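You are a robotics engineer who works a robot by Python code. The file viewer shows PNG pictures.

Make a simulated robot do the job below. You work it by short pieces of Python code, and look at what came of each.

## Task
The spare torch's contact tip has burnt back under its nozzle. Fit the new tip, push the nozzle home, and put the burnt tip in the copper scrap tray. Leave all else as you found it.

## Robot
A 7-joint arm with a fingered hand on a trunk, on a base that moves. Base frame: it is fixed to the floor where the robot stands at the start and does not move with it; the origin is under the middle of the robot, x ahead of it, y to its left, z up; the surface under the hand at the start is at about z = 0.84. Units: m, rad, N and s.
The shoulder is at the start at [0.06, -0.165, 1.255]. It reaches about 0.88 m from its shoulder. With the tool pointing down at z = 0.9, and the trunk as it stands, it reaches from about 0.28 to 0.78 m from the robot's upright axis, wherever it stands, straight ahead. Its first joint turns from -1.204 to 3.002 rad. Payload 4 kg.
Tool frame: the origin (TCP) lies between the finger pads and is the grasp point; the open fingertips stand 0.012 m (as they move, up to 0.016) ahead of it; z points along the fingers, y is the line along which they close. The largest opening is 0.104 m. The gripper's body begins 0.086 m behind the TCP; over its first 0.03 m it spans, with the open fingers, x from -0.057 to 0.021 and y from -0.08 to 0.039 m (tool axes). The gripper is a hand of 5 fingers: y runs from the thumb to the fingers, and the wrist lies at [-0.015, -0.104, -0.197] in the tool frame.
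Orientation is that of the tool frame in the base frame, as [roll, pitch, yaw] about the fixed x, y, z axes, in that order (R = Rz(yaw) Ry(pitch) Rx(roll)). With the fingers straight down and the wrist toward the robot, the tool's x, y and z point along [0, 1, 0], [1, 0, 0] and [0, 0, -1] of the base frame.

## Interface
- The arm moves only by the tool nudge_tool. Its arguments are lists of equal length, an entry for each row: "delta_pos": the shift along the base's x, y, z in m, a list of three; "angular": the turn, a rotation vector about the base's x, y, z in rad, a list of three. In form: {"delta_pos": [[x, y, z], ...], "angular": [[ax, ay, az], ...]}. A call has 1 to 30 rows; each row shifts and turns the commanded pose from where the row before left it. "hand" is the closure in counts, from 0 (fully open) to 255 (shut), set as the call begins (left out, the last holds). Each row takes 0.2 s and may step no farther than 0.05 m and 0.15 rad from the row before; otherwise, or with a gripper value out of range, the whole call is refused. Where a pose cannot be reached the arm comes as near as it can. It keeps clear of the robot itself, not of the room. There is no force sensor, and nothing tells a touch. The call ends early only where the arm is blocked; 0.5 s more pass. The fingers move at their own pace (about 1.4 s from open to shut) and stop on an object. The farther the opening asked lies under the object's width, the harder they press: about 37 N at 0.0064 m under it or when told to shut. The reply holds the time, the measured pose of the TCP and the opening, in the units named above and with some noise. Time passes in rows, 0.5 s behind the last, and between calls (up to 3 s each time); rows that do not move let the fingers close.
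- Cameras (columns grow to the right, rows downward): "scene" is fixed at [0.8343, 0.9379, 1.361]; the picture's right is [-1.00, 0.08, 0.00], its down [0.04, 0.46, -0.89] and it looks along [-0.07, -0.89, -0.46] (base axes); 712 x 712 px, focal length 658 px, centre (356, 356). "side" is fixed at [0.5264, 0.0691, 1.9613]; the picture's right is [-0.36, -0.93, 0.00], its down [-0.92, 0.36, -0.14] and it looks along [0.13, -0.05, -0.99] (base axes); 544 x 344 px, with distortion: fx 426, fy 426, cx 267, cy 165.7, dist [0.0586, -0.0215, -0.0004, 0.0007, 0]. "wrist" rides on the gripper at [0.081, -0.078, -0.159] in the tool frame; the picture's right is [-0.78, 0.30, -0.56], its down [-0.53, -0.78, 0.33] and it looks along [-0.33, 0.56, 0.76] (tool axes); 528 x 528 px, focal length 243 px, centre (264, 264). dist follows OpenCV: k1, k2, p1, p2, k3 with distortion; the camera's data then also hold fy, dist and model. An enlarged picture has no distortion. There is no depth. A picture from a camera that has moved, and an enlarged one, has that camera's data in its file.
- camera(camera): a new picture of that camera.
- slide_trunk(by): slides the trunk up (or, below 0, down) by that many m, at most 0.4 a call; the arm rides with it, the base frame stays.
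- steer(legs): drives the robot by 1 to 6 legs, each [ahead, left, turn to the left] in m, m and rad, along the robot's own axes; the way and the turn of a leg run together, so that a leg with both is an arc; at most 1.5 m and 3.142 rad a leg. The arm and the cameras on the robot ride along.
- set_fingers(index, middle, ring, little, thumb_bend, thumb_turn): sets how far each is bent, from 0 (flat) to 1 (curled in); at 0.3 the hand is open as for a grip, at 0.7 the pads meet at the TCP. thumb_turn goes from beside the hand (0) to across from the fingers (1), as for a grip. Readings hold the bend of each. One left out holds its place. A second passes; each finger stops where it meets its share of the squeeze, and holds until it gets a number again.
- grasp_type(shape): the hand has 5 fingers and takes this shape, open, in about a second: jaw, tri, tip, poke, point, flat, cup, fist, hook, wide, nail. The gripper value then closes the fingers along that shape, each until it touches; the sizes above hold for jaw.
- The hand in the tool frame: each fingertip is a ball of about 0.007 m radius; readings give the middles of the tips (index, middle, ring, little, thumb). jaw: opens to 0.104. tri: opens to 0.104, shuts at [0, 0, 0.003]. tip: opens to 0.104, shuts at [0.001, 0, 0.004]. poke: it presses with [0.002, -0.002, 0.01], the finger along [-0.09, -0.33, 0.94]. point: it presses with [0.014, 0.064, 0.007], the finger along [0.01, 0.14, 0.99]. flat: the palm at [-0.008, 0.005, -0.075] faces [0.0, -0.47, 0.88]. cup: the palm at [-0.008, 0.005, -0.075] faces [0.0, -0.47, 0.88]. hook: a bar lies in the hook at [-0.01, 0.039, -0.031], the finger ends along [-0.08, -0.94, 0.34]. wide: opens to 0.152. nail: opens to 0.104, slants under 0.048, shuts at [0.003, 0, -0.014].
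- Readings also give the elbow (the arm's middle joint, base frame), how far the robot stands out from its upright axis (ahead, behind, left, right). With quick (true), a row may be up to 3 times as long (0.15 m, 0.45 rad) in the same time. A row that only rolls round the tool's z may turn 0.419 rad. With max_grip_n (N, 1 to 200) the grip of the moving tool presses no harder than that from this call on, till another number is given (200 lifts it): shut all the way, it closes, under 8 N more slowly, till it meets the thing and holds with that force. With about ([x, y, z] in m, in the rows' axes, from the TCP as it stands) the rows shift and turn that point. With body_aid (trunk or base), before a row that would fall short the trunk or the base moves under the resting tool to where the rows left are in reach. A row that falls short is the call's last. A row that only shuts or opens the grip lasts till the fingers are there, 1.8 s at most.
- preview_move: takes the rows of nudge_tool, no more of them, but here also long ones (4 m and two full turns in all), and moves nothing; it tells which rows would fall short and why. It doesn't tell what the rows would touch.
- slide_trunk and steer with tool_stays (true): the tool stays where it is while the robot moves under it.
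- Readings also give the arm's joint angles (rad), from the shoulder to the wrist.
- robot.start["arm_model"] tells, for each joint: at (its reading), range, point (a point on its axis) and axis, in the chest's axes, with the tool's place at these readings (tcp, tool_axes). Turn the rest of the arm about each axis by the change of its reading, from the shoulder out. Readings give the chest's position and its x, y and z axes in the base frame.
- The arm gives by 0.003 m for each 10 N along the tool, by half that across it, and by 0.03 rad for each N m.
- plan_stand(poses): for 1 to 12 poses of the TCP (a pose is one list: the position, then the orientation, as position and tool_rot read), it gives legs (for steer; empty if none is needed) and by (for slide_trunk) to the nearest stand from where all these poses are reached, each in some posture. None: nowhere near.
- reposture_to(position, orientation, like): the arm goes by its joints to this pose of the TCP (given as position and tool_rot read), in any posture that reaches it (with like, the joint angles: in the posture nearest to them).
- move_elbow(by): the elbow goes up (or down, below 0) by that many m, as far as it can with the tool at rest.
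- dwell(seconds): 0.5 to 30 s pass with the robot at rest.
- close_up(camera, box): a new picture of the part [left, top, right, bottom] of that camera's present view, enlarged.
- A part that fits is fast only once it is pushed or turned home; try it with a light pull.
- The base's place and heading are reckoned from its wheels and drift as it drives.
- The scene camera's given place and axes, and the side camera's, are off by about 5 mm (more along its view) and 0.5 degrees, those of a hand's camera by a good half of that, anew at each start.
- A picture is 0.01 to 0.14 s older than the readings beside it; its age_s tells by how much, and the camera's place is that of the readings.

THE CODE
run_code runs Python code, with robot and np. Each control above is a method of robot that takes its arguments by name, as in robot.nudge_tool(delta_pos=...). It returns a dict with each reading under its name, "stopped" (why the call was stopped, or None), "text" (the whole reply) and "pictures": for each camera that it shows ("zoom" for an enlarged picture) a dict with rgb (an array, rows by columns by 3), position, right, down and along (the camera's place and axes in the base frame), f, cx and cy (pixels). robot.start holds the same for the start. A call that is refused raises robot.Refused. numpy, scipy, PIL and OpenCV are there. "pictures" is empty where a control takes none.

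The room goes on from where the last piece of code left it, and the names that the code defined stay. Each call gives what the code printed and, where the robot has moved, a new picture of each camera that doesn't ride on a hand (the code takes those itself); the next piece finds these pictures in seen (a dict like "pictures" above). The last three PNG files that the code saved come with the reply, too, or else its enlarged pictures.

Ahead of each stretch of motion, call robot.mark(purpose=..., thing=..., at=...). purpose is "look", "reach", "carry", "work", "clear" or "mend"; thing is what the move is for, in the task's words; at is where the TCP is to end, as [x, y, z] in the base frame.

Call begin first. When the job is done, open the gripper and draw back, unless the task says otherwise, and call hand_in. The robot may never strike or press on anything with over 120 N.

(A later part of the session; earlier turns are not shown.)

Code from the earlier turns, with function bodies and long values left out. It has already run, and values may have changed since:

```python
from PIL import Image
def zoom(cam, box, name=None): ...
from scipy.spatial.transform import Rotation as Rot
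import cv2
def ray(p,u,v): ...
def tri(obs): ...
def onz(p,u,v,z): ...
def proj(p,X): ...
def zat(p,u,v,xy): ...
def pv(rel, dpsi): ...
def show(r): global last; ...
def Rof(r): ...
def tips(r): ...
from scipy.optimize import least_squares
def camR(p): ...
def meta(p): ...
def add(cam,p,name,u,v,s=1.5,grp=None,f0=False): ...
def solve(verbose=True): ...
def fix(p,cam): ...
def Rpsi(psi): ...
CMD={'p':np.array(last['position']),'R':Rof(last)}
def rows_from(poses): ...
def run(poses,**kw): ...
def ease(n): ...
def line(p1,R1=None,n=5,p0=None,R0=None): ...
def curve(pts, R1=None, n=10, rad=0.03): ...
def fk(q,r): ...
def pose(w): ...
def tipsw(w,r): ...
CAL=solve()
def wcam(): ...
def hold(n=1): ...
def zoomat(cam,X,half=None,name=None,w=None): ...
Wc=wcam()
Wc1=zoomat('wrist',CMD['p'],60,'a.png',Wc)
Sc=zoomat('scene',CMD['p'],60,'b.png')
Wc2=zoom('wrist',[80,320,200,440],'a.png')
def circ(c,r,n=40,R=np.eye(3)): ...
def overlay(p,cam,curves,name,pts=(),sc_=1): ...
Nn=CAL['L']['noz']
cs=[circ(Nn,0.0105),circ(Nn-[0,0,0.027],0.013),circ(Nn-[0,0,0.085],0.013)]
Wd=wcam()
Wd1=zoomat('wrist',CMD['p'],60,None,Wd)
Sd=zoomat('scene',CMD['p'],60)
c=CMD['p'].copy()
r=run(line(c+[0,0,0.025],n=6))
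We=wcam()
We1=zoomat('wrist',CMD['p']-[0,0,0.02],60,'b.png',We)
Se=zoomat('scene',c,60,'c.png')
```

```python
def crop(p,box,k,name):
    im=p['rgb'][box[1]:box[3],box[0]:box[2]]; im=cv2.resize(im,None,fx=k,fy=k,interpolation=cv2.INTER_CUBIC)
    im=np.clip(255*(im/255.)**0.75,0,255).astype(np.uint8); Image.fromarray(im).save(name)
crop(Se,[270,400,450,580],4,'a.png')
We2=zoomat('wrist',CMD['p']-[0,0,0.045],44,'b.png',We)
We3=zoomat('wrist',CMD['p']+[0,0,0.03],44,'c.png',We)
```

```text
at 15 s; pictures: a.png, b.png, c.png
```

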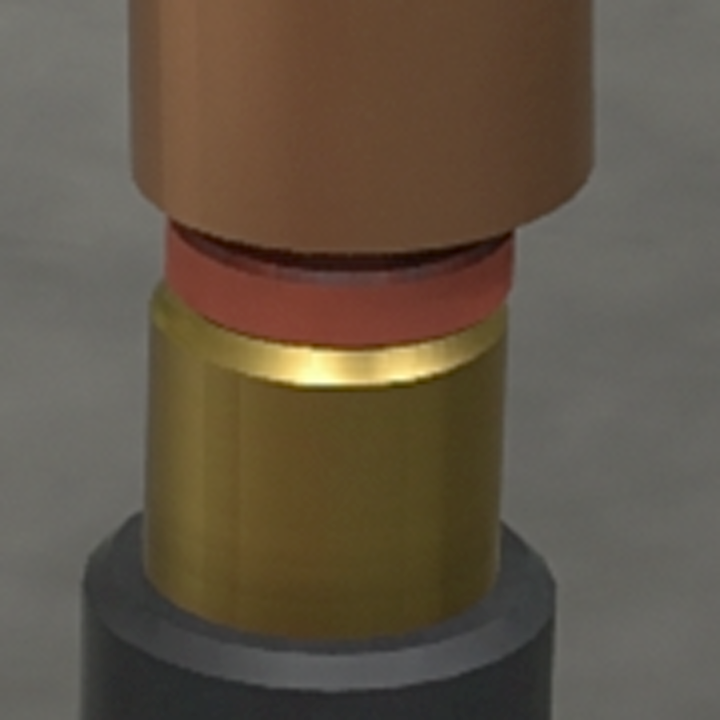

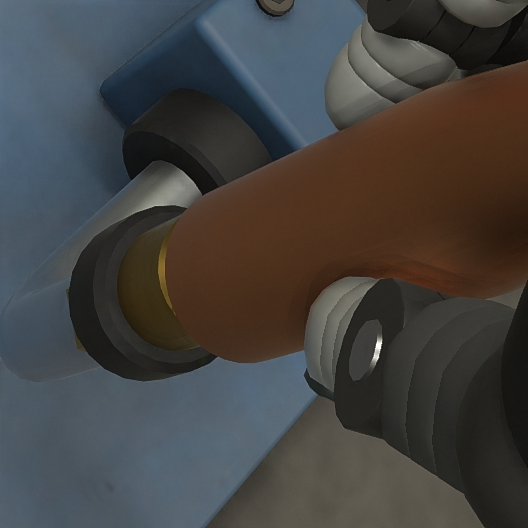

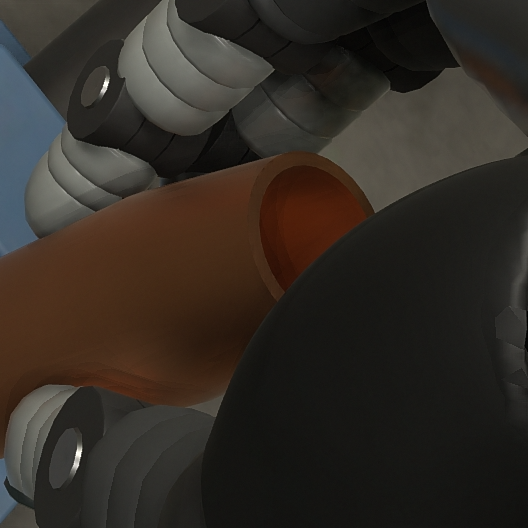

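```python
def axis_of(t): a=np.array([t[0],t[1],1.0]); return a/np.linalg.norm(a)
def sil_res(q,uv,base,a,prof):
    o,d=ray(q,*uv); s=np.array([p[0] for p in prof]); rr=np.array([p[1] for p in prof])
    if len(prof)>1:
        ss=np.unique(np.r_[np.linspace(s[0],s[-1],300),s]); rr=np.interp(ss,s,rr); s=ss
    C=base+s[:,None]*a; t=((C-o)@a)/(d@a); X=o+t[:,None]*d
    return np.min(np.linalg.norm(X-C,axis=1)-rr)
def shiftcam(q,t): q=dict(q); q['position']=np.array(q['position'])+t; return q
def snap(p,uv,nrm,w=5):
    im=cv2.GaussianBlur(p['rgb'].astype(np.float32),(0,0),0.8); n=np.array(nrm,float); n/=np.linalg.norm(n); tg=np.array([-n[1],n[0]])
    ts=np.arange(-w,w+0.01,0.25); prof=0
    for k in(-2,-1,0,1,2):
        P=np.array(uv)+k*tg+ts[:,None]*n
        prof=prof+cv2.remap(im,P[:,0].astype(np.float32)[None],P[:,1].astype(np.float32)[None],cv2.INTER_LINEAR)[0]
    g=np.linalg.norm(prof[4:]-prof[:-4],axis=1); return np.array(uv)+ts[2:-2][np.argmax(g)]*n
def lr(p,v,ul,ur,w=5): return [snap(p,(ul,v),(1,0),w),snap(p,(ur,v),(1,0),w)]
Sef=fix(Se,'scene'); AX=np.array([Nn[0],Nn[1],0])
def lat(q,pts,xy=None):
    xy=AX if xy is None else xy
    X=[zat(q,*u,xy) for u in pts]; m=(X[0]+X[1])/2; v=(np.array(xy[:2])-q['position'][:2]); v/=np.linalg.norm(v); l=np.array([-v[1],v[0]])
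    return 'lat %.2f mm  dia %.2f  z %.4f'%((m[:2]-xy[:2])@l*1e3,abs((X[0]-X[1])[:2]@l)*1e3,m[2]),l
for nm,v,a,b in [('neck',690,309,381),('collar',570,290,408),('brass',510,307,396),('brass',490,307,397),('ring',466,312,398),('noz',430,302,419),('noz',350,301,418),('noz',110,308,406)]:
    print(nm,lat(Sef,lr(Se,v,a,b)))
for nm,(u,v) in dict(collar_front_top=(350,560),brass_top_front=(352,487),ring_top_front=(355,468),noz_bot_front=(360,463)).items():
    rr={'collar_front_top':0.0103,'brass_top_front':0.0095,'ring_top_front':0.01,'noz_bot_front':0.0132}[nm]
    print(nm,zat(Sef,u,v,AX+np.array([0.18,0.98,0])*rr))
```

```text
neck ('lat 0.31 mm  dia 17.62  z 0.9308', array([ 0.9837, -0.1796]))
collar ('lat 0.36 mm  dia 27.65  z 0.9628', array([ 0.9837, -0.1796]))
brass ('lat 0.37 mm  dia 20.93  z 0.9784', array([ 0.9837, -0.1796]))
brass ('lat 0.30 mm  dia 20.87  z 0.9836', array([ 0.9837, -0.1796]))
ring ('lat -0.08 mm  dia 20.11  z 0.9897', array([ 0.9837, -0.1796]))
noz ('lat -1.16 mm  dia 26.92  z 0.9990', array([ 0.9837, -0.1796]))
noz ('lat -0.29 mm  dia 26.65  z 1.0190', array([ 0.9837, -0.1796]))
noz ('lat 2.12 mm  dia 21.68  z 1.0766', array([ 0.9837, -0.1796]))
collar_front_top [0.6851 0.1253 0.9704]
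brass_top_front [0.685  0.1245 0.9887]
ring_top_front [0.6846 0.125  0.9937]
noz_bot_front [0.6841 0.1284 0.9965]
at 15 s; pictures: none, as the robot has not moved
```

```python
AX=AX+0.00033*np.array([0.9837,-0.1796,0]); print(AX)
def snapc(p,uv,c,w=5): return snap(p,uv,np.array(uv,float)-np.array(c),w)
q2=fix(We2,'wrist'); q3=fix(We3,'wrist')
COLLAR=[(0.9572,0.0138),(0.9690,0.0138)]
colp=[snapc(We2,u,(150,295)) for u in [(69,290),(80,245),(115,214),(80,345),(110,373),(150,380),(185,370)]]
brp=[snapc(We2,u,(175,285),4) for u in [(118,285),(125,250),(128,322),(150,345)]]
def fitcam(q,items):
    f=lambda t:np.r_[[sil_res(shiftcam(q,t),u,AX,np.array([0,0,1.]),pr)/0.0002 for pts,pr in items for u in pts],t/0.0015]
    s=least_squares(f,np.zeros(3),x_scale=0.001); print('camshift',s.x,s.fun); return s.x
tE=fitcam(q2,[(colp,COLLAR),(brp,[(0.9704,0.01045)])])
NOZ=[(0,0.0134),(0.058,0.0134),(0.0845,0.0106)]
items=[(Sef,lr(Se,430,302,419)+lr(Se,350,301,418)+lr(Se,110,308,406)+[snap(Se,(360,463),(0,1),3),snap(Se,(357,81),(0,1),3)],NOZ),
 (shiftcam(q2,tE),[snapc(We2,u,(240,275)) for u in [(166,260),(175,225),(172,310),(200,345),(240,362)]]+[snap(We2,u,(0.4,1)) for u in [(290,153),(220,188),(280,356)]],NOZ),
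 (shiftcam(q3,tE),[snapc(We3,u,(310,230)) for u in [(300,152),(345,170),(370,205)]]+[snap(We3,(200,173),(0.2,1))],NOZ)]
def fitbody(items,b0):
    f=lambda x:np.array([sil_res(q,u,x[:3],axis_of(x[3:]),pr)/0.0002 for q,pts,pr in items for u in pts])
    s=least_squares(f,np.r_[b0,0,0],x_scale=[.001,.001,.001,.01,.01],loss='soft_l1'); print('res',np.round(s.fun,1)); return s.x
x=fitbody(items,[AX[0],AX[1],0.9965]); print(x, x[:2]-AX[:2])
```

```text
[0.6835 0.1151 0.    ]
camshift [ 0.0012 -0.0008 -0.0011] [-0.7835 -0.237   2.5857 -0.5787 -0.2034  0.5601  0.8597  0.2086 -0.4546  0.6572  0.7149  0.8128 -0.5648 -0.7443]
res [  0.4   0.5   0.3  -0.6   1.   -2.  -13.3  -0.   -1.    0.9   0.4   0.8  -0.1   0.4  -0.   -0.1  -0.6  -3.   -4.1   0.6]
[ 0.6816  0.1142  0.9946  0.0328 -0.0381] [-0.0018 -0.0009]
at 15 s; pictures: none, as the robot has not moved
```

```python
def fitnoz(items,b0,L=None):
    def f(x):
        l=L or x[5]; pr=[(0,0.0134),(l-0.0265,0.0134),(l,0.0106)]
        return np.array([sil_res(q,u,x[:3],axis_of(x[3:5]),pr)/0.0002 for q,pts,_ in items for u in pts]+[(x[5]-0.083)/0.01])
    s=least_squares(f,np.r_[b0,0,0,0.083],x_scale=[.001,.001,.001,.01,.01,.001],loss='soft_l1'); print('res',np.round(s.fun,1)); return s.x
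x=fitnoz(items,[AX[0],AX[1],0.9965]); print(x, x[:2]-AX[:2])
a=axis_of(x[3:5]); Ra=Rot.align_vectors([a],[[0,0,1]])[0].as_matrix()
cs=[circ(x[:3]+a*s,r_,R=Ra) for s,r_ in [(0,0.0134),(x[5]-0.0265,0.0134),(x[5],0.0106)]]+[circ(AX+[0,0,0.9704],0.01045),circ(AX+[0,0,0.969],0.0138)]
overlay(shiftcam(fix(We1,'wrist'),tE),None,cs,'a.png'); overlay(Sef,None,cs,'b.png')
```

```text
res [ 1.5 -0.7  1.  -1.4  0.5 -1.5 -0.6  0.8  0.1  1.3  1.9  2.1  0.5  0.  -0.6  0.2 -0.3 -3.2 -4.4  0.9  0. ]
[ 0.6815  0.1145  0.9957  0.0362 -0.0447  0.0833] [-0.002  -0.0006]
at 15 s; pictures: a.png, b.png
```

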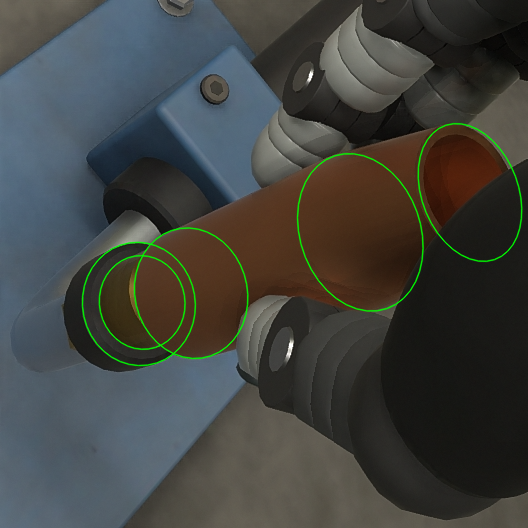

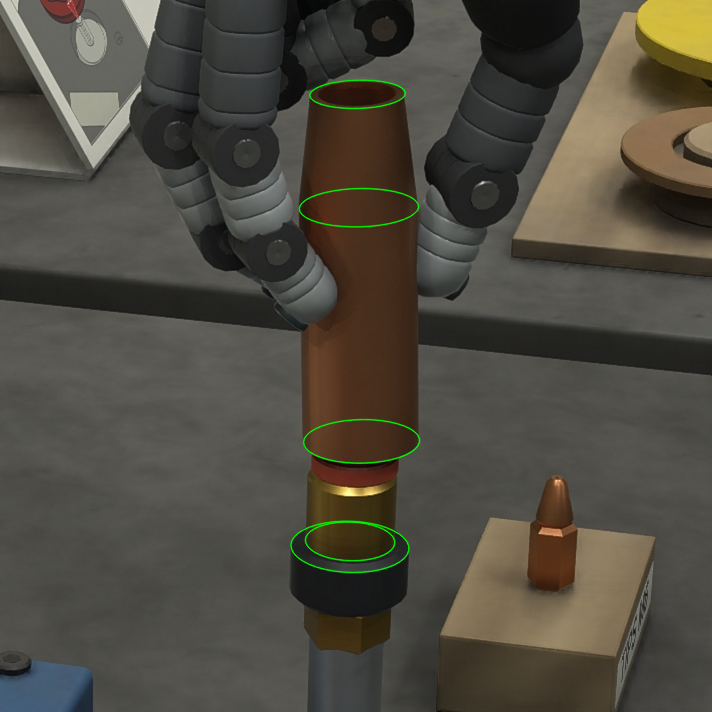

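```python
def corrected(bottom,tilt,target):
    a=axis_of(tilt); v=np.cross(a,[0,0,1.]); Rc=Rot.from_rotvec(v/np.linalg.norm(v)*np.arcsin(np.linalg.norm(v))).as_matrix()
    real=CMD['p']+BIAS
    return np.array(target)+Rc@(real-np.array(bottom))-BIAS, Rc@CMD['R']
BIAS=np.array([0.0003,0.0028,-0.0012])
p1,R1=corrected(x[:3],[0.037,-0.038],[AX[0],AX[1],x[2]+0.008])
print(p1-CMD['p'])
r=run(line(p1,R1,n=4)); print(r['fingertips'],r['bend'])
Wf=wcam()
Wf1=zoomat('wrist',CMD['p']-[0,0,0.02],60,'b.png',Wf); Sf=zoomat('scene',[AX[0],AX[1],1.025],60,'c.png')
crop(Sf,[270,380,450,560],4,'a.png')
```

```text
[0.0004 0.0023 0.008 ]
{'time_s': 16.2, 'position': [0.6827, 0.1165, 1.0479], 'tool_rot': [3.104, 0.039, 1.571], 'width': 0.0138, 'stopped': None}
   meas-cmd [-0.0003  0.0022 -0.0011] [-0.001  -0.0006  0.0009]
[[0.0094, 0.0154, 0.0042], [-0.0076, 0.0156, 0.0042], [-0.0245, -0.0047, -0.0662], [-0.0369, -0.0066, -0.0693], [-0.0001, -0.017, 0.0011]] [0.64, 0.64, 1.0, 1.0, 0.62, 1.0]
   campose [0.6841 0.1167 1.0488] -cmd [ 0.0011  0.0024 -0.0002] rot err [0.0003 0.0032 0.0011]
at 16 s; pictures: scene, side, b.png, c.png, a.png
```

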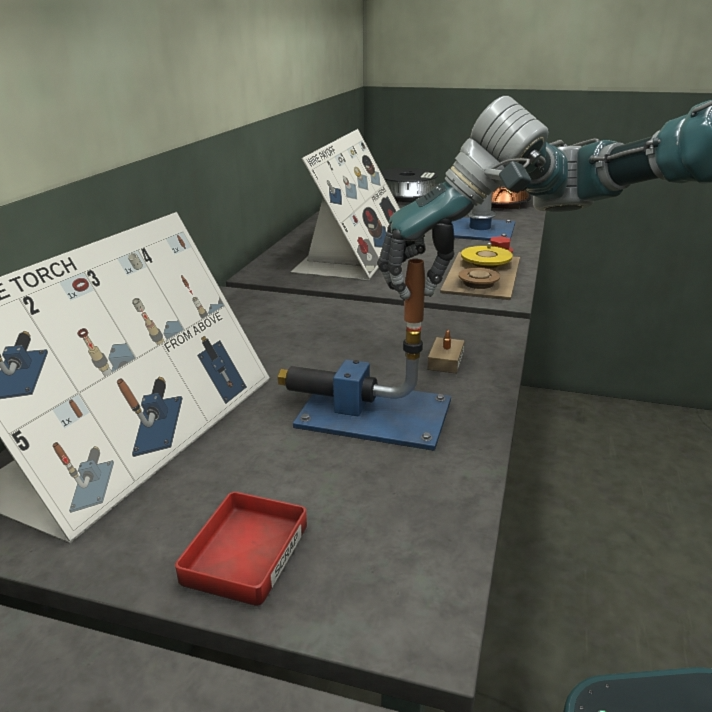

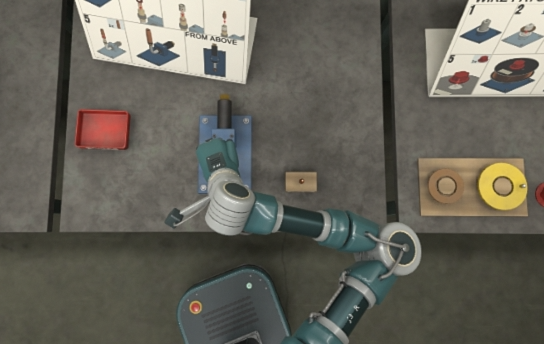

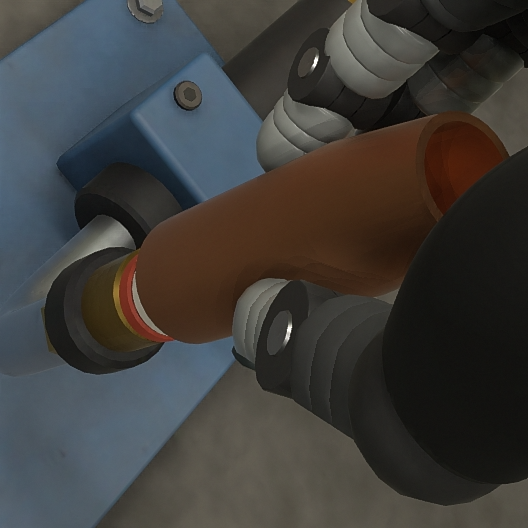

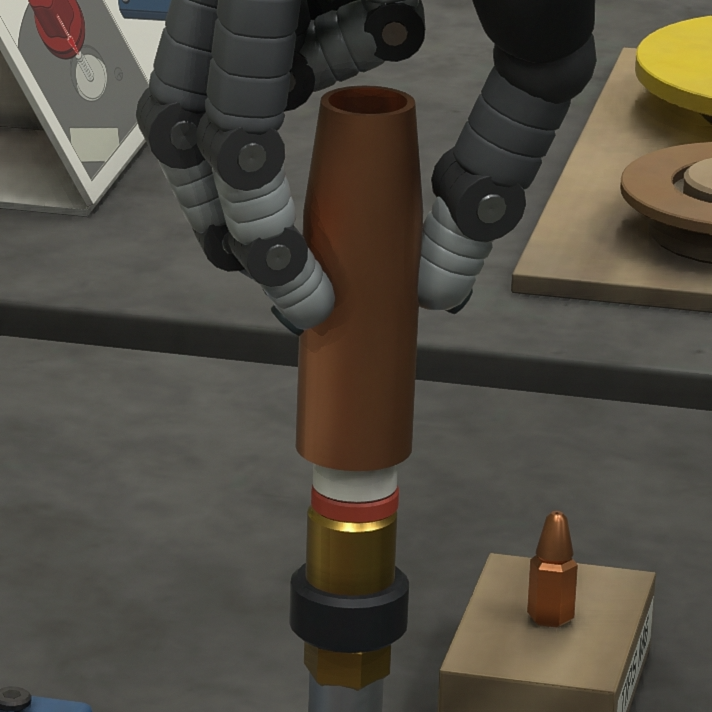

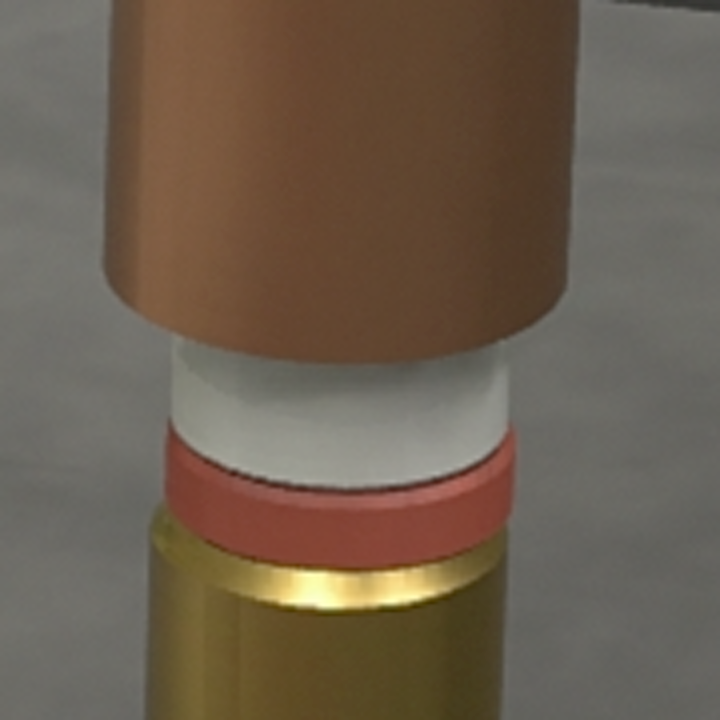

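```python
r=run(line(CMD['p']+[0,0,0.058],n=8)); print(r['fingertips'],r['bend'])
Wg=wcam()
Wg1=zoomat('wrist',CMD['p']-[0,0,0.04],70,'b.png',Wg); Sg=zoomat('scene',[AX[0],AX[1],1.02],60,'c.png')
Sg2=zoomat('scene',[AX[0],AX[1],1.09],60,'a.png')
```

```text
{'time_s': 18.2, 'position': [0.6827, 0.1166, 1.1073], 'tool_rot': [3.107, 0.037, 1.571], 'width': 0.0138, 'stopped': None}
   meas-cmd [-0.0003  0.0023  0.0003] [0.001  0.0024 0.0008]
[[0.0094, 0.0154, 0.0042], [-0.0076, 0.0156, 0.0042], [-0.0245, -0.0047, -0.0662], [-0.0369, -0.0066, -0.0693], [-0.0001, -0.017, 0.0011]] [0.64, 0.64, 1.0, 1.0, 0.62, 1.0]
   campose [0.6833 0.1161 1.1058] -cmd [ 0.0003  0.0018 -0.0012] rot err [ 0.0016  0.0041 -0.0004]
at 18 s; pictures: scene, side, b.png, c.png, a.png
```

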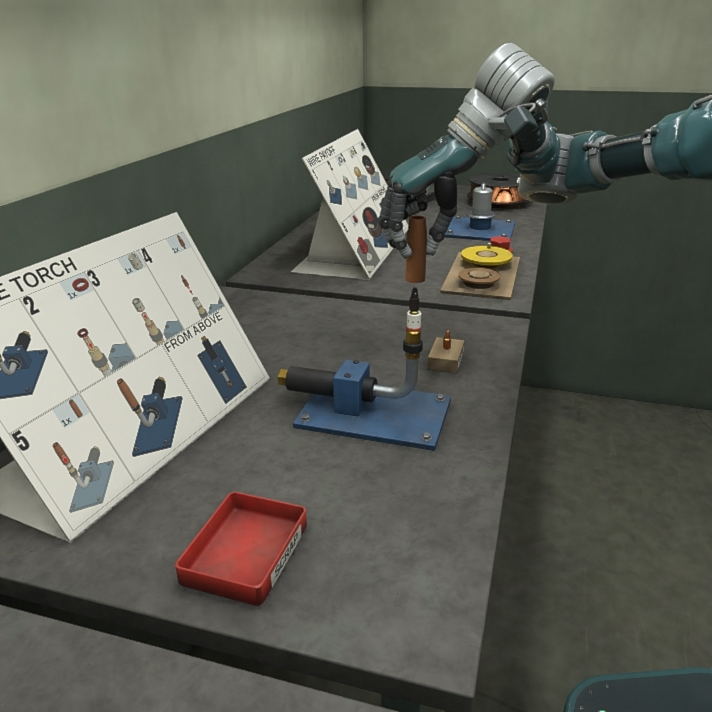

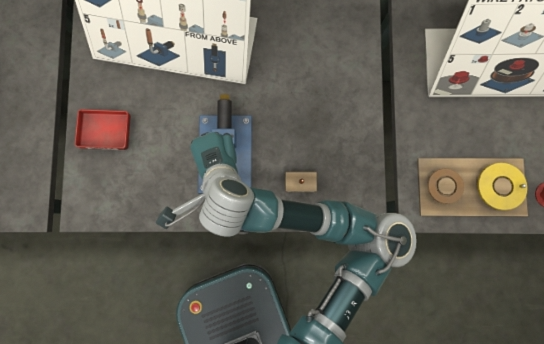

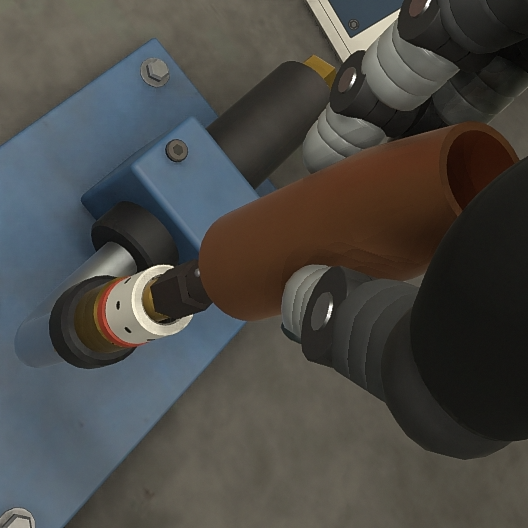

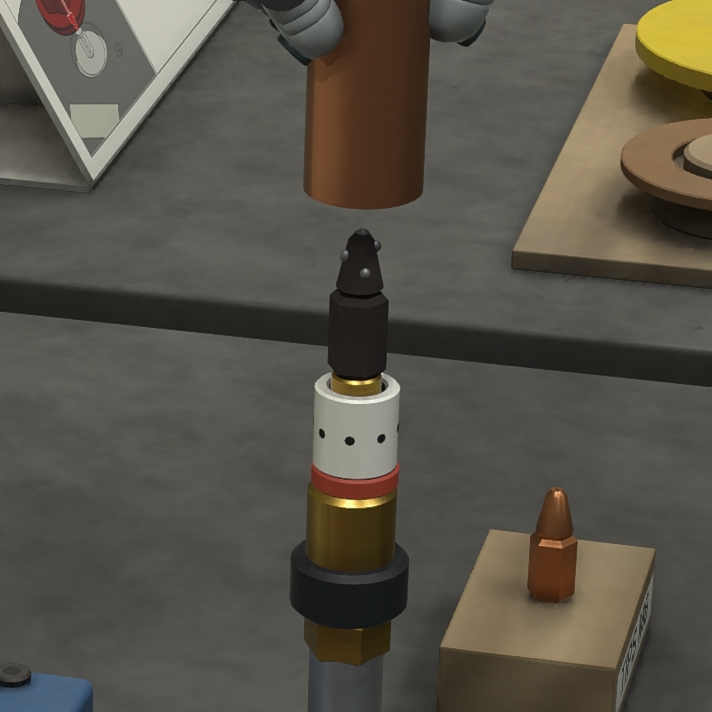

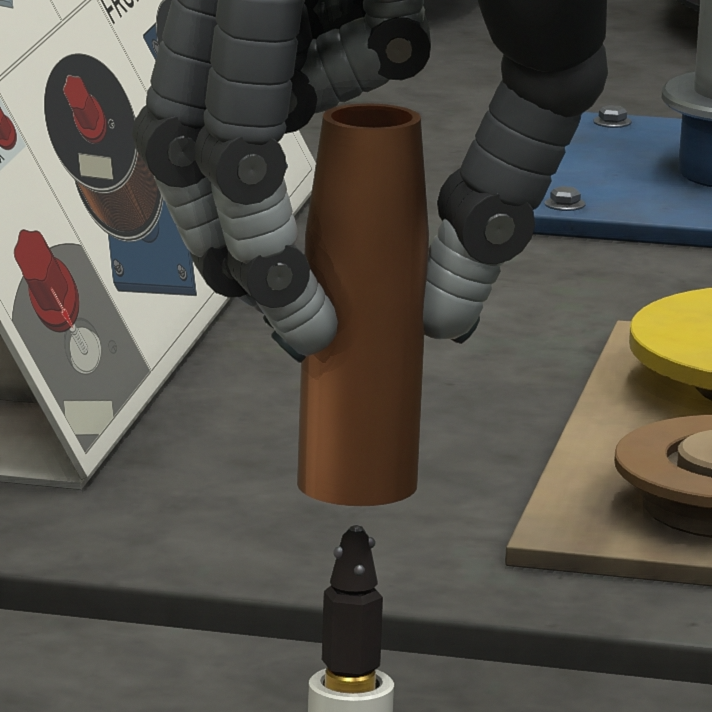

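```python
Sgf=fix(Sg,'scene'); Sg2f=fix(Sg2,'scene')
for nm,v,a,b in [('hex',335,329,387),('hex',360,328,386),('holder',384,331,381),('diff',410,314,399),('diff',460,313,398),('cone',282,338,382),('cone',238,352,372)]:
    print(nm,lat(Sgf,lr(Sg,v,a,b,4)))
fr=np.array([0.18,0.98,0])
for nm,(u,v,rr) in dict(tiptop=(363,232,0),hextop=(358,300,0.006),hexbot=(356,378,0.006),difftop=(357,402,0.0098)).items(): print(nm,zat(Sgf,u,v,AX+fr*rr))
for nm,v,a,b in [('noz',475,299,417),('noz',400,301,420),('noz',135,320,423)]: print(nm,lat(Sg2f,lr(Sg2,v,a,b)))
Wg2=zoomat('wrist',[AX[0],AX[1],1.03],44,'a.png',Wg)
Wg3=zoomat('wrist',CMD['p']+[0,0,0.02],44,'b.png',Wg)
crop(Sg,[270,220,450,400],4,'c.png')
```

```text
hex ('lat -0.08 mm  dia 13.62  z 1.0255', array([ 0.9838, -0.1792]))
hex ('lat -0.16 mm  dia 13.44  z 1.0193', array([ 0.9838, -0.1792]))
holder ('lat -0.13 mm  dia 11.65  z 1.0134', array([ 0.9838, -0.1792]))
diff ('lat -0.33 mm  dia 19.48  z 1.0069', array([ 0.9838, -0.1792]))
diff ('lat -0.39 mm  dia 19.38  z 0.9943', array([ 0.9838, -0.1792]))
cone ('lat -0.00 mm  dia 10.60  z 1.0385', array([ 0.9838, -0.1792]))
cone ('lat -0.11 mm  dia 5.61  z 1.0491', array([ 0.9838, -0.1792]))
tiptop [0.683  0.1152 1.0506]
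hextop [0.6846 0.121  1.0365]
hexbot [0.6845 0.121  1.0174]
difftop [0.6847 0.1248 1.0131]
noz ('lat -0.07 mm  dia 26.94  z 1.0634', array([ 0.9838, -0.1792]))
noz ('lat -0.16 mm  dia 26.69  z 1.0810', array([ 0.9838, -0.1792]))
noz ('lat -0.44 mm  dia 21.79  z 1.1407', array([ 0.9838, -0.1792]))
at 18 s; pictures: a.png, b.png, c.png
```

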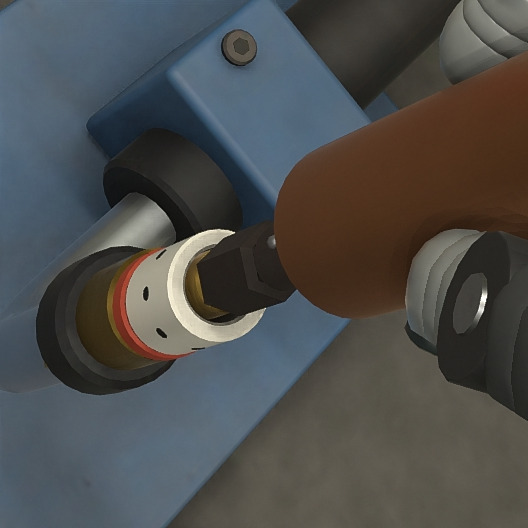

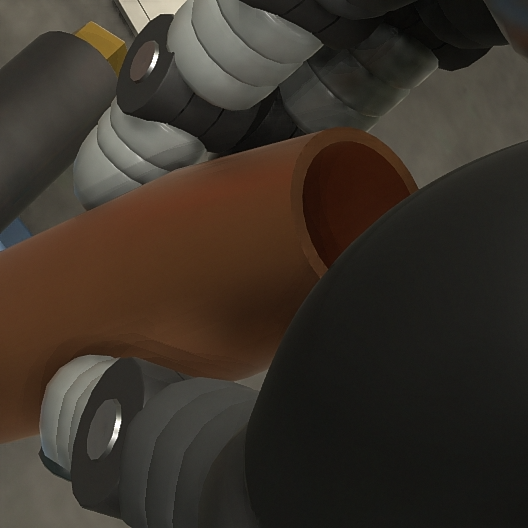

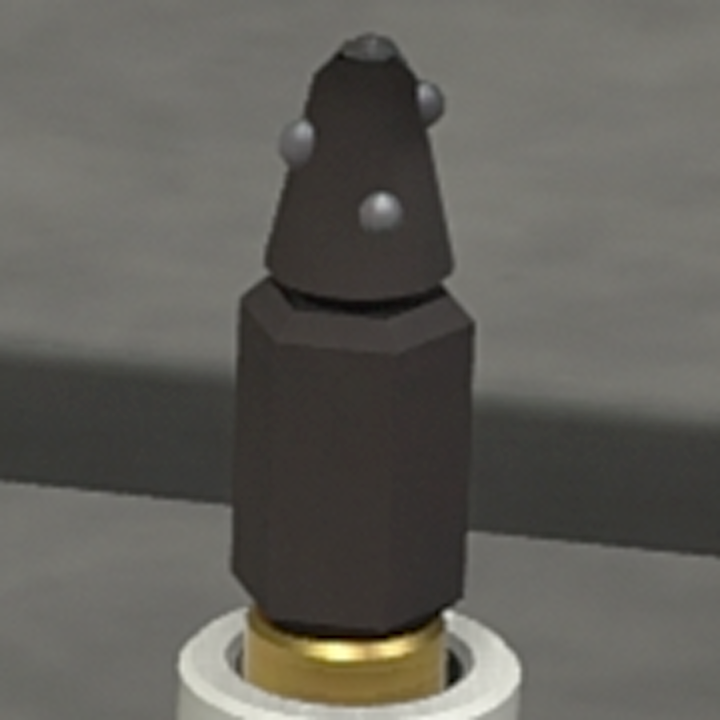

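```python
q2=fix(Wg2,'wrist'); q3=fix(Wg3,'wrist')
colp=[snapc(Wg2,u,(110,320)) for u in [(37,320),(48,278),(80,252),(48,362),(75,388),(110,393),(145,382)]]
brp=[snapc(Wg2,u,(130,310),4) for u in [(77,312),(85,282),(87,346),(108,365)]]
tG=fitcam(q2,[(colp,COLLAR),(brp,[(0.9704,0.01045)])])
print(proj(shiftcam(q2,tG),CAL['L']['scrL']))
items=[(Sg2f,lr(Sg2,475,299,417)+lr(Sg2,400,301,420)+lr(Sg2,135,320,423)+[snap(Sg2,(357,505),(0,1),3),snap(Sg2,(371,105),(0,1),3)],NOZ),
 (shiftcam(q2,tG),[snapc(Wg2,u,(350,230)) for u in [(275,215),(285,178),(281,262),(305,298),(345,317)]]+[snap(Wg2,u,(0.4,1)) for u in [(400,111),(330,141),(390,310)]],NOZ),
 (shiftcam(q3,tG),[snapc(Wg3,u,(355,205)) for u in [(345,127),(385,143),(410,175)]]+[snap(Wg3,(250,150),(0.2,1)),snap(Wg3,(245,376),(0.2,1))],NOZ)]
x=fitnoz(items,[AX[0],AX[1],1.06]); print(x, x[:2]-AX[:2])
a=axis_of(x[3:5]); Ra=Rot.align_vectors([a],[[0,0,1]])[0].as_matrix()
cs=[circ(x[:3]+a*s,r_,R=Ra) for s,r_ in [(0,0.0134),(x[5]-0.0265,0.0134),(x[5],0.0106)]]+[circ(AX+[0,0,0.9704],0.01045),circ(AX+[0,0,0.969],0.0138),circ(AX+[0,0,1.0131],0.0097)]
overlay(shiftcam(fix(Wg1,'wrist'),tG),None,cs,'a.png')
```

```text
camshift [-0.0003 -0.0012 -0.001 ] [-0.3841 -0.5268  2.2938 -0.3556 -0.0006  0.4313  0.2733 -0.1398 -0.1958  0.3569  0.8817 -0.2206 -0.768  -0.6404]
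[241.0078  45.5769]
res [ 0.6  0.  -0.1 -0.5 -0.7 -0.1 -0.1 -0.1  0.3 -0.1  0.4  0.1  0.2 -0.1 -0.4 -0.2 -0.2  0.2  0.3  0.1 -0.2  0. ]
[ 0.6834  0.1156  1.0613 -0.0044 -0.0039  0.083 ] [-0.      0.0004]
at 18 s; pictures: a.png
```

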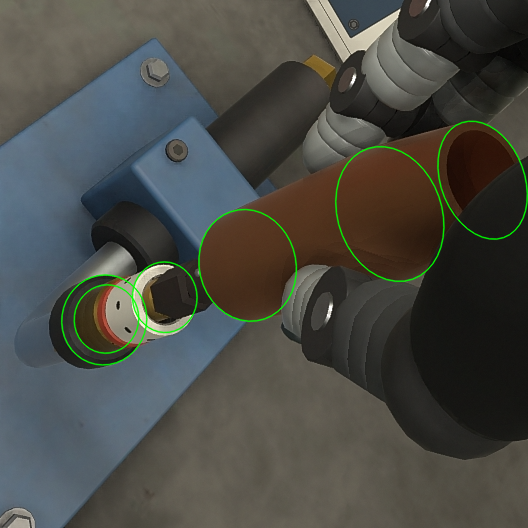

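```python
NOZ_R=CMD['R'].copy(); NOZ_OFF=CMD['p']-x[:3]   # command minus nozzle foot
print(NOZ_OFF)
SPOT=np.array([0.685,0.262,0.8420])
tgt=SPOT+NOZ_OFF
robot.mark(purpose='carry',thing='nozzle: stand it on the bench',at=[float(v) for v in tgt])
ps=curve([[tgt[0],tgt[1],CMD['p'][2]+0.003],tgt+[0,0,0.015]],n=13,rad=0.075)
ps+=line(tgt,n=4,p0=ps[-1][0])
r=run(ps); print(r['fingertips'],r['elbow'])
Wh=wcam()
Wh1=zoomat('wrist',CMD['p']-[0,0,0.02],60,'b.png',Wh); Sh=zoomat('scene',SPOT+[0,0,0.04],60,'c.png')
```

```text
[-0.0005 -0.0012  0.0457]
{'time_s': 21.9, 'position': [0.6846, 0.2643, 0.8869], 'tool_rot': [3.105, 0.039, 1.571], 'width': 0.0138, 'stopped': None}
   meas-cmd [ 0.0001  0.0035 -0.0008] [-0.001   0.0004  0.0009]
[[0.0094, 0.0154, 0.0042], [-0.0093, 0.0146, 0.0041], [-0.0245, -0.0047, -0.0662], [-0.0369, -0.0066, -0.0693], [0.0007, -0.0172, 0.0021]] [0.4792, -0.048, 1.0978]
   campose [0.6842 0.2636 0.888 ] -cmd [-0.0003  0.0029  0.0002] rot err [ 0.0013  0.0026 -0.0003]
at 22 s; pictures: scene, side, b.png, c.png
```

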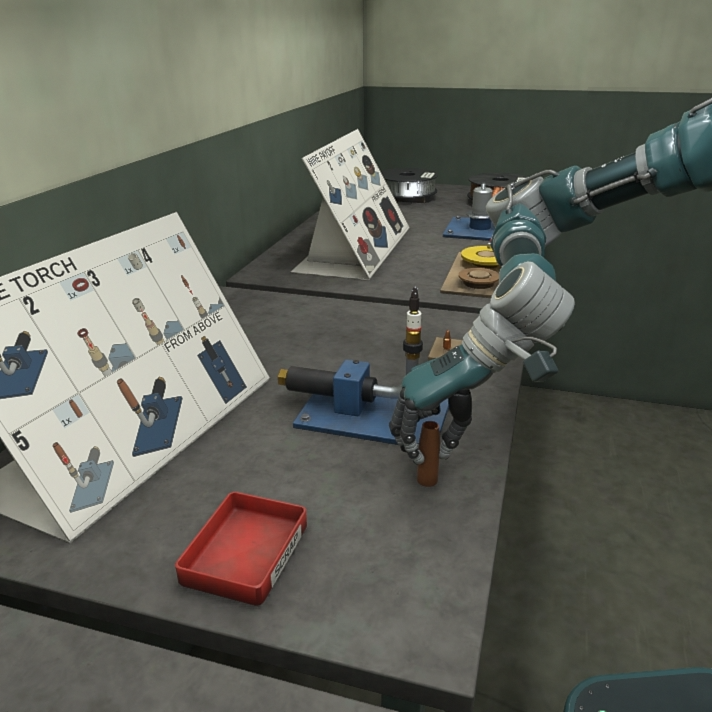

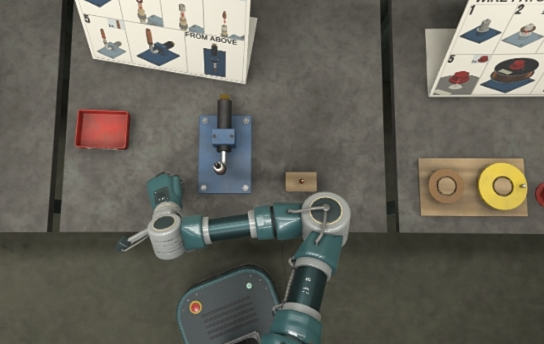

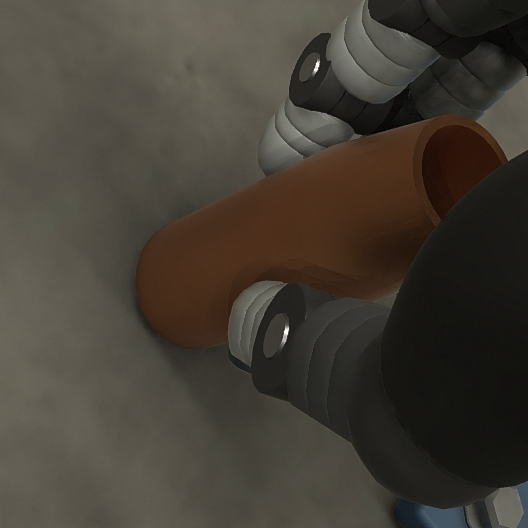

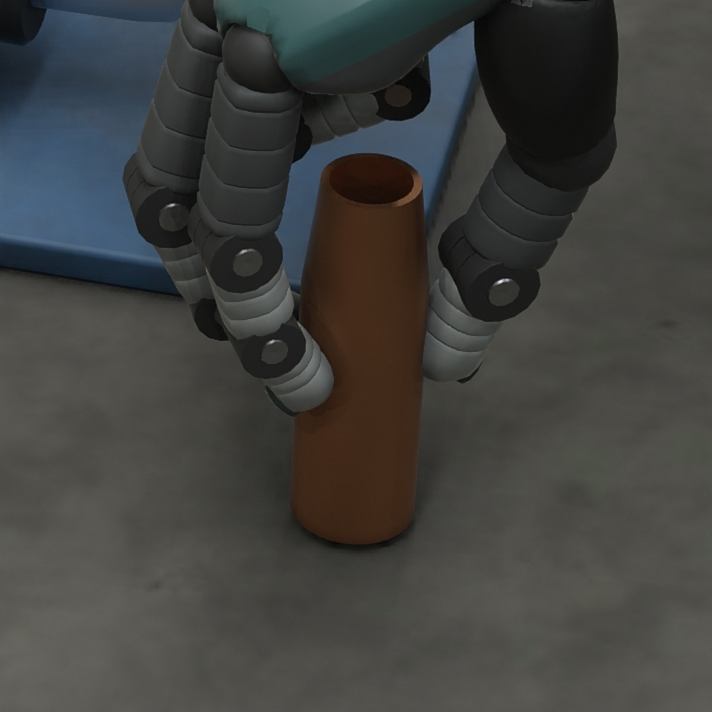

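```python
Th=zoomat('side',[AX[0],AX[1],1.03],30,'a.png')
robot.mark(purpose='clear',thing='nozzle',at=[0.685,0.263,0.98])
c=CMD['p'].copy()
r=run(line(c-[0,0,0.0008],n=1)+[(c-[0,0,0.0008],CMD['R'])]*2+line(c+[0,0,0.09],n=5,p0=c-[0,0,0.0008]),hand=120)
NOZ_CMD=(c-[0,0,0.0008],NOZ_R.copy())
Wi=wcam()
Wi1=zoomat('wrist',SPOT+[0,0,0.05],44,'b.png',Wi); Si=zoomat('scene',SPOT+[0,0,0.04],60,'c.png')
```

```text
{'time_s': 25.3, 'position': [0.6859, 0.264, 0.9788], 'tool_rot': [3.103, 0.037, 1.57], 'width': 0.055, 'stopped': None}
   meas-cmd [0.0014 0.0032 0.0011] [ 0.001  -0.0016 -0.    ]
   campose [0.6851 0.2636 0.9787] -cmd [0.0005 0.0028 0.0009] rot err [-0.      0.0038 -0.0002]
at 25 s; pictures: scene, side, a.png, b.png, c.png
```

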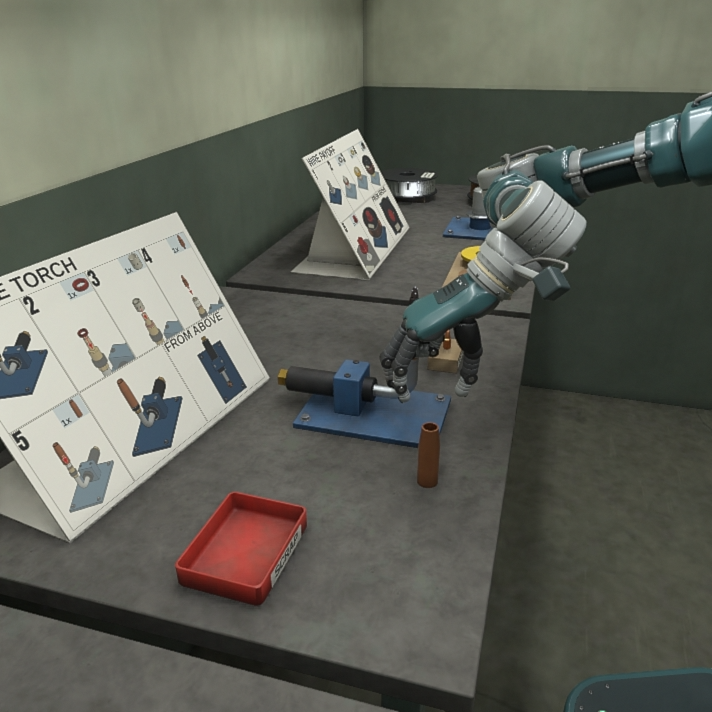

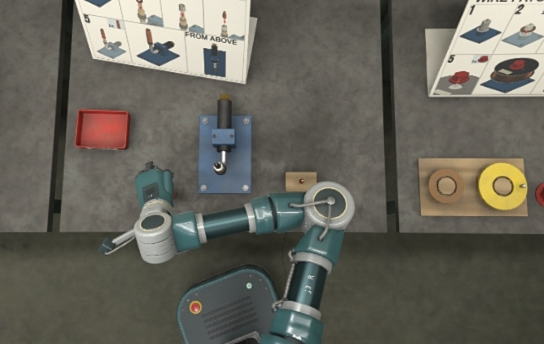

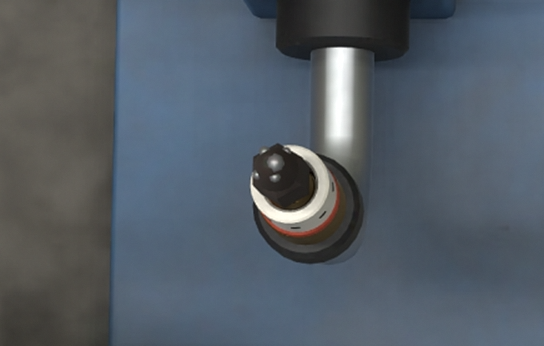

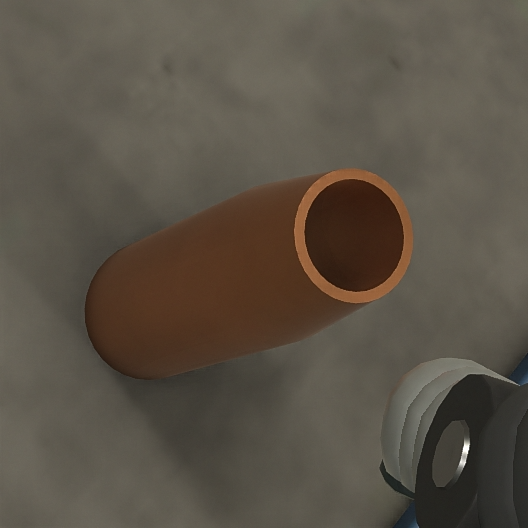

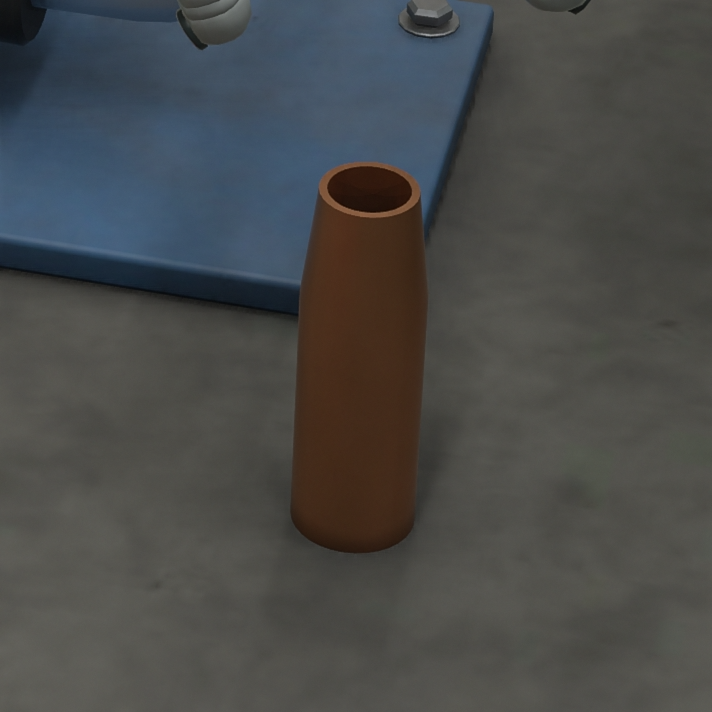

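```python
PS=np.radians(98.7); D60=np.pi/3
def cmd_for(P,psi,off=(0.001,0,0)):
    R=Rpsi(psi); return np.array(P)-R@np.array(off)-BIAS, R
BIAS=np.array([0.0003,0.0027,-0.0004])
psi0=PS-4*D60
p_end,_=cmd_for([AX[0],AX[1],1.075],psi0)
robot.mark(purpose='reach',thing='burnt contact tip',at=[0.6835,0.115,1.031])
n=30
pos=[q for q,_ in curve([[0.685,0.255,1.105],[p_end[0],p_end[1],1.105],p_end],n=n,rad=[0.07,0.025])]
t=np.arange(1,n+1)/n; w=np.minimum(np.minimum(np.arange(1,n+1),np.arange(n,0,-1))/2.5,1); s=np.cumsum(w)/w.sum()
E=CMD['R']@Rpsi(np.pi/2).T; ev=Rot.from_matrix(E).as_rotvec()
ps=[(pos[i],Rot.from_rotvec(ev*(1-s[i])).as_matrix()@Rpsi(np.pi/2+(psi0-np.pi/2)*s[i])) for i in range(n)]
dp,da=rows_from(ps); print(np.linalg.norm(da,axis=1).max())
pvw=robot.preview_move(delta_pos=dp,angular=da); print(pvw['text'])
if 'every row' in pvw['text'] and np.linalg.norm(da,axis=1).max()<0.15:
    r=show(robot.grasp_type(shape='tip')); print(r['fingertips'])
    r=run(ps,hand=150); print(r['text'])
    PSI=psi0
    Wj=wcam(); Image.fromarray(Wj['rgb']).save('a.png')
    Wj1=zoomat('wrist',[AX[0],AX[1],1.04],44,'b.png',Wj); Sj=zoomat('scene',[AX[0],AX[1],1.05],60,'c.png')
```

```text
0.14215822937008
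every row is in reach
fingertips at the last pose, as now bent (base frame): [[0.655, 0.137, 1.071], [0.669, 0.149, 1.071], [0.707, 0.126, 1.131], [0.717, 0.133, 1.137], [0.706, 0.088, 1.072]]
{'time_s': 26.2, 'position': [0.6859, 0.2641, 0.9785], 'tool_rot': [3.108, 0.037, 1.571], 'width': 0.0969, 'stopped': None}
[[0.0014, 0.0581, 0.0027], [-0.0085, -0.0037, -0.0427], [-0.0252, -0.0069, -0.0565], [-0.0367, -0.0073, -0.0619], [0.0002, -0.0594, 0.0024]]
{'time_s': 32.6, 'position': [0.6837, 0.1157, 1.0765], 'tool_rot': [3.133, 0.002, -2.466], 'width': 0.0427, 'stopped': None}
   meas-cmd [-0.0002  0.0027  0.0011] [0.008  0.0038 0.0002]
time_s: 32.6
position: [0.6837, 0.1157, 1.0765]
tool_rot: [3.133, 0.002, -2.466]
width: 0.0427
shape: tip
bend: [0.53, 0.93, 0.95, 0.96, 0.53, 1.0]
fingertips: [[0.0, 0.0285, 0.0041], [-0.0093, -0.0043, -0.0472], [-0.025, -0.0063, -0.0551], [-0.0358, -0.0087, -0.0618], [-0.0002, -0.0291, 0.0029]]
joint angles: [2.002, 0.853, -2.18, 1.491, -0.618, 1.477, 1.292]
elbow: [0.4795, -0.0893, 1.3452]
joints allow a turn about the tool's z of: [1.396, -4.538]
trunk travel left (down, up): [-0.75, 0.16]
robot x, y, heading: [0.1976, 0.3229, -0.0]
stands out: [0.62, 0.24, 0.24, 0.493]
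chest position: [0.2016, 0.3181, 1.2571]
chest axes: [[1.0, -0.0039, -0.0026], [0.0039, 1.0, 0.0033], [0.0026, -0.0033, 1.0]]
   campose [0.6846 0.1148 1.0755] -cmd [0.0007 0.0018 0.0001] rot err [0.0063 0.0032 0.0019]
at 33 s; pictures: scene, side, a.png, b.png, c.png
```

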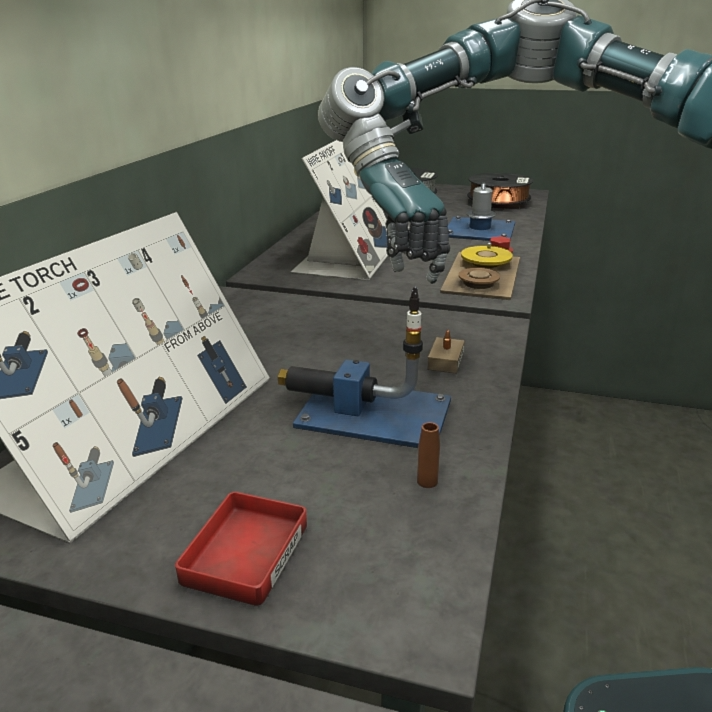

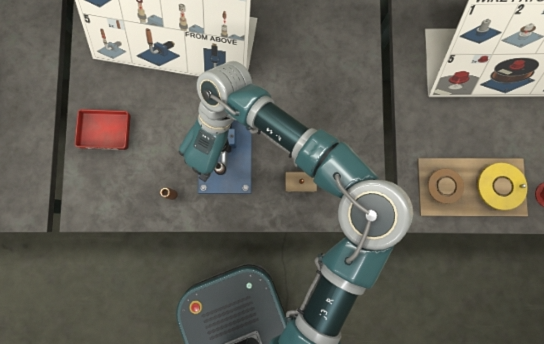

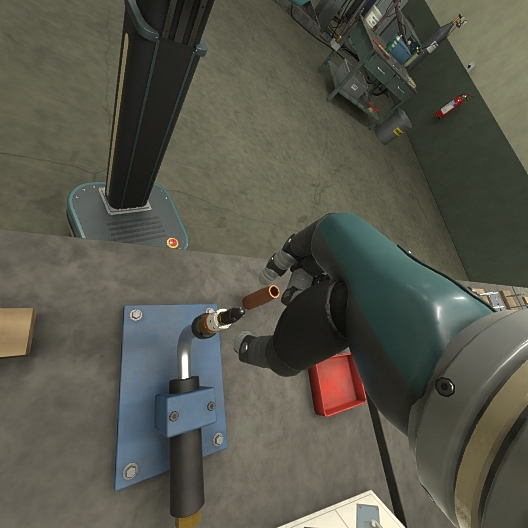

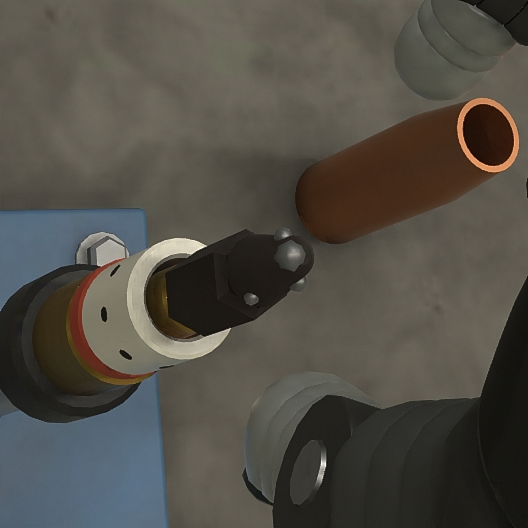

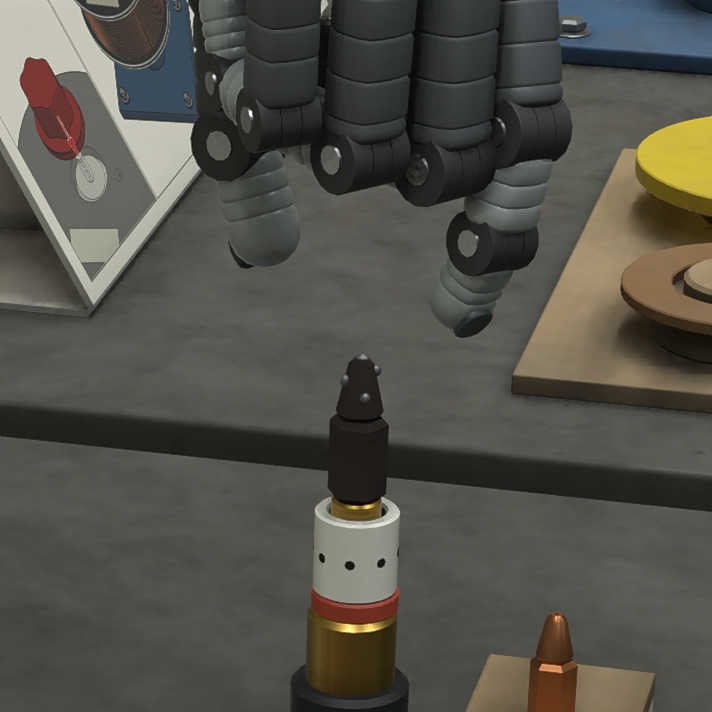

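```python
Wj2=zoom('wrist',[110,290,240,420],'a.png'); Wj3=zoom('wrist',[110,380,240,510],'b.png')
for n in ('boltA(','boltB('): print(n,proj(fix(Wj2,'wrist'),CAL['L'][n]))
for n in ('boltC(','boltD(','scrL','scrR'): print(n,proj(fix(Wj3,'wrist'),CAL['L'][n]))
print(proj(fix(Wj1,'wrist'),[AX[0],AX[1],1.0506]), proj(fix(Wj1,'wrist'),tipsw(Wj,last)), proj(fix(Sj,'scene'),tipsw(Wj,last)))
```

```text
boltA( [106.2508 100.1304]
boltB( [409.6188  88.8348]
boltC( [444.7768 244.1912]
boltD( [ 84.2523 373.3702]
scrL [410.3016 106.2698]
scrR [258.7285 147.6603]
[299.6062 252.5438] [[441.0816  56.0874]
 [693.7889 210.9826]
 [850.0489 283.2145]
 [969.1655 341.2605]
 [311.2499 441.2188]] [[456.6256 299.4322]
 [321.5798  48.8571]
 [265.9371  26.0519]
 [223.2654   3.1694]
 [262.0516 233.8827]]
at 33 s; pictures: a.png, b.png
```

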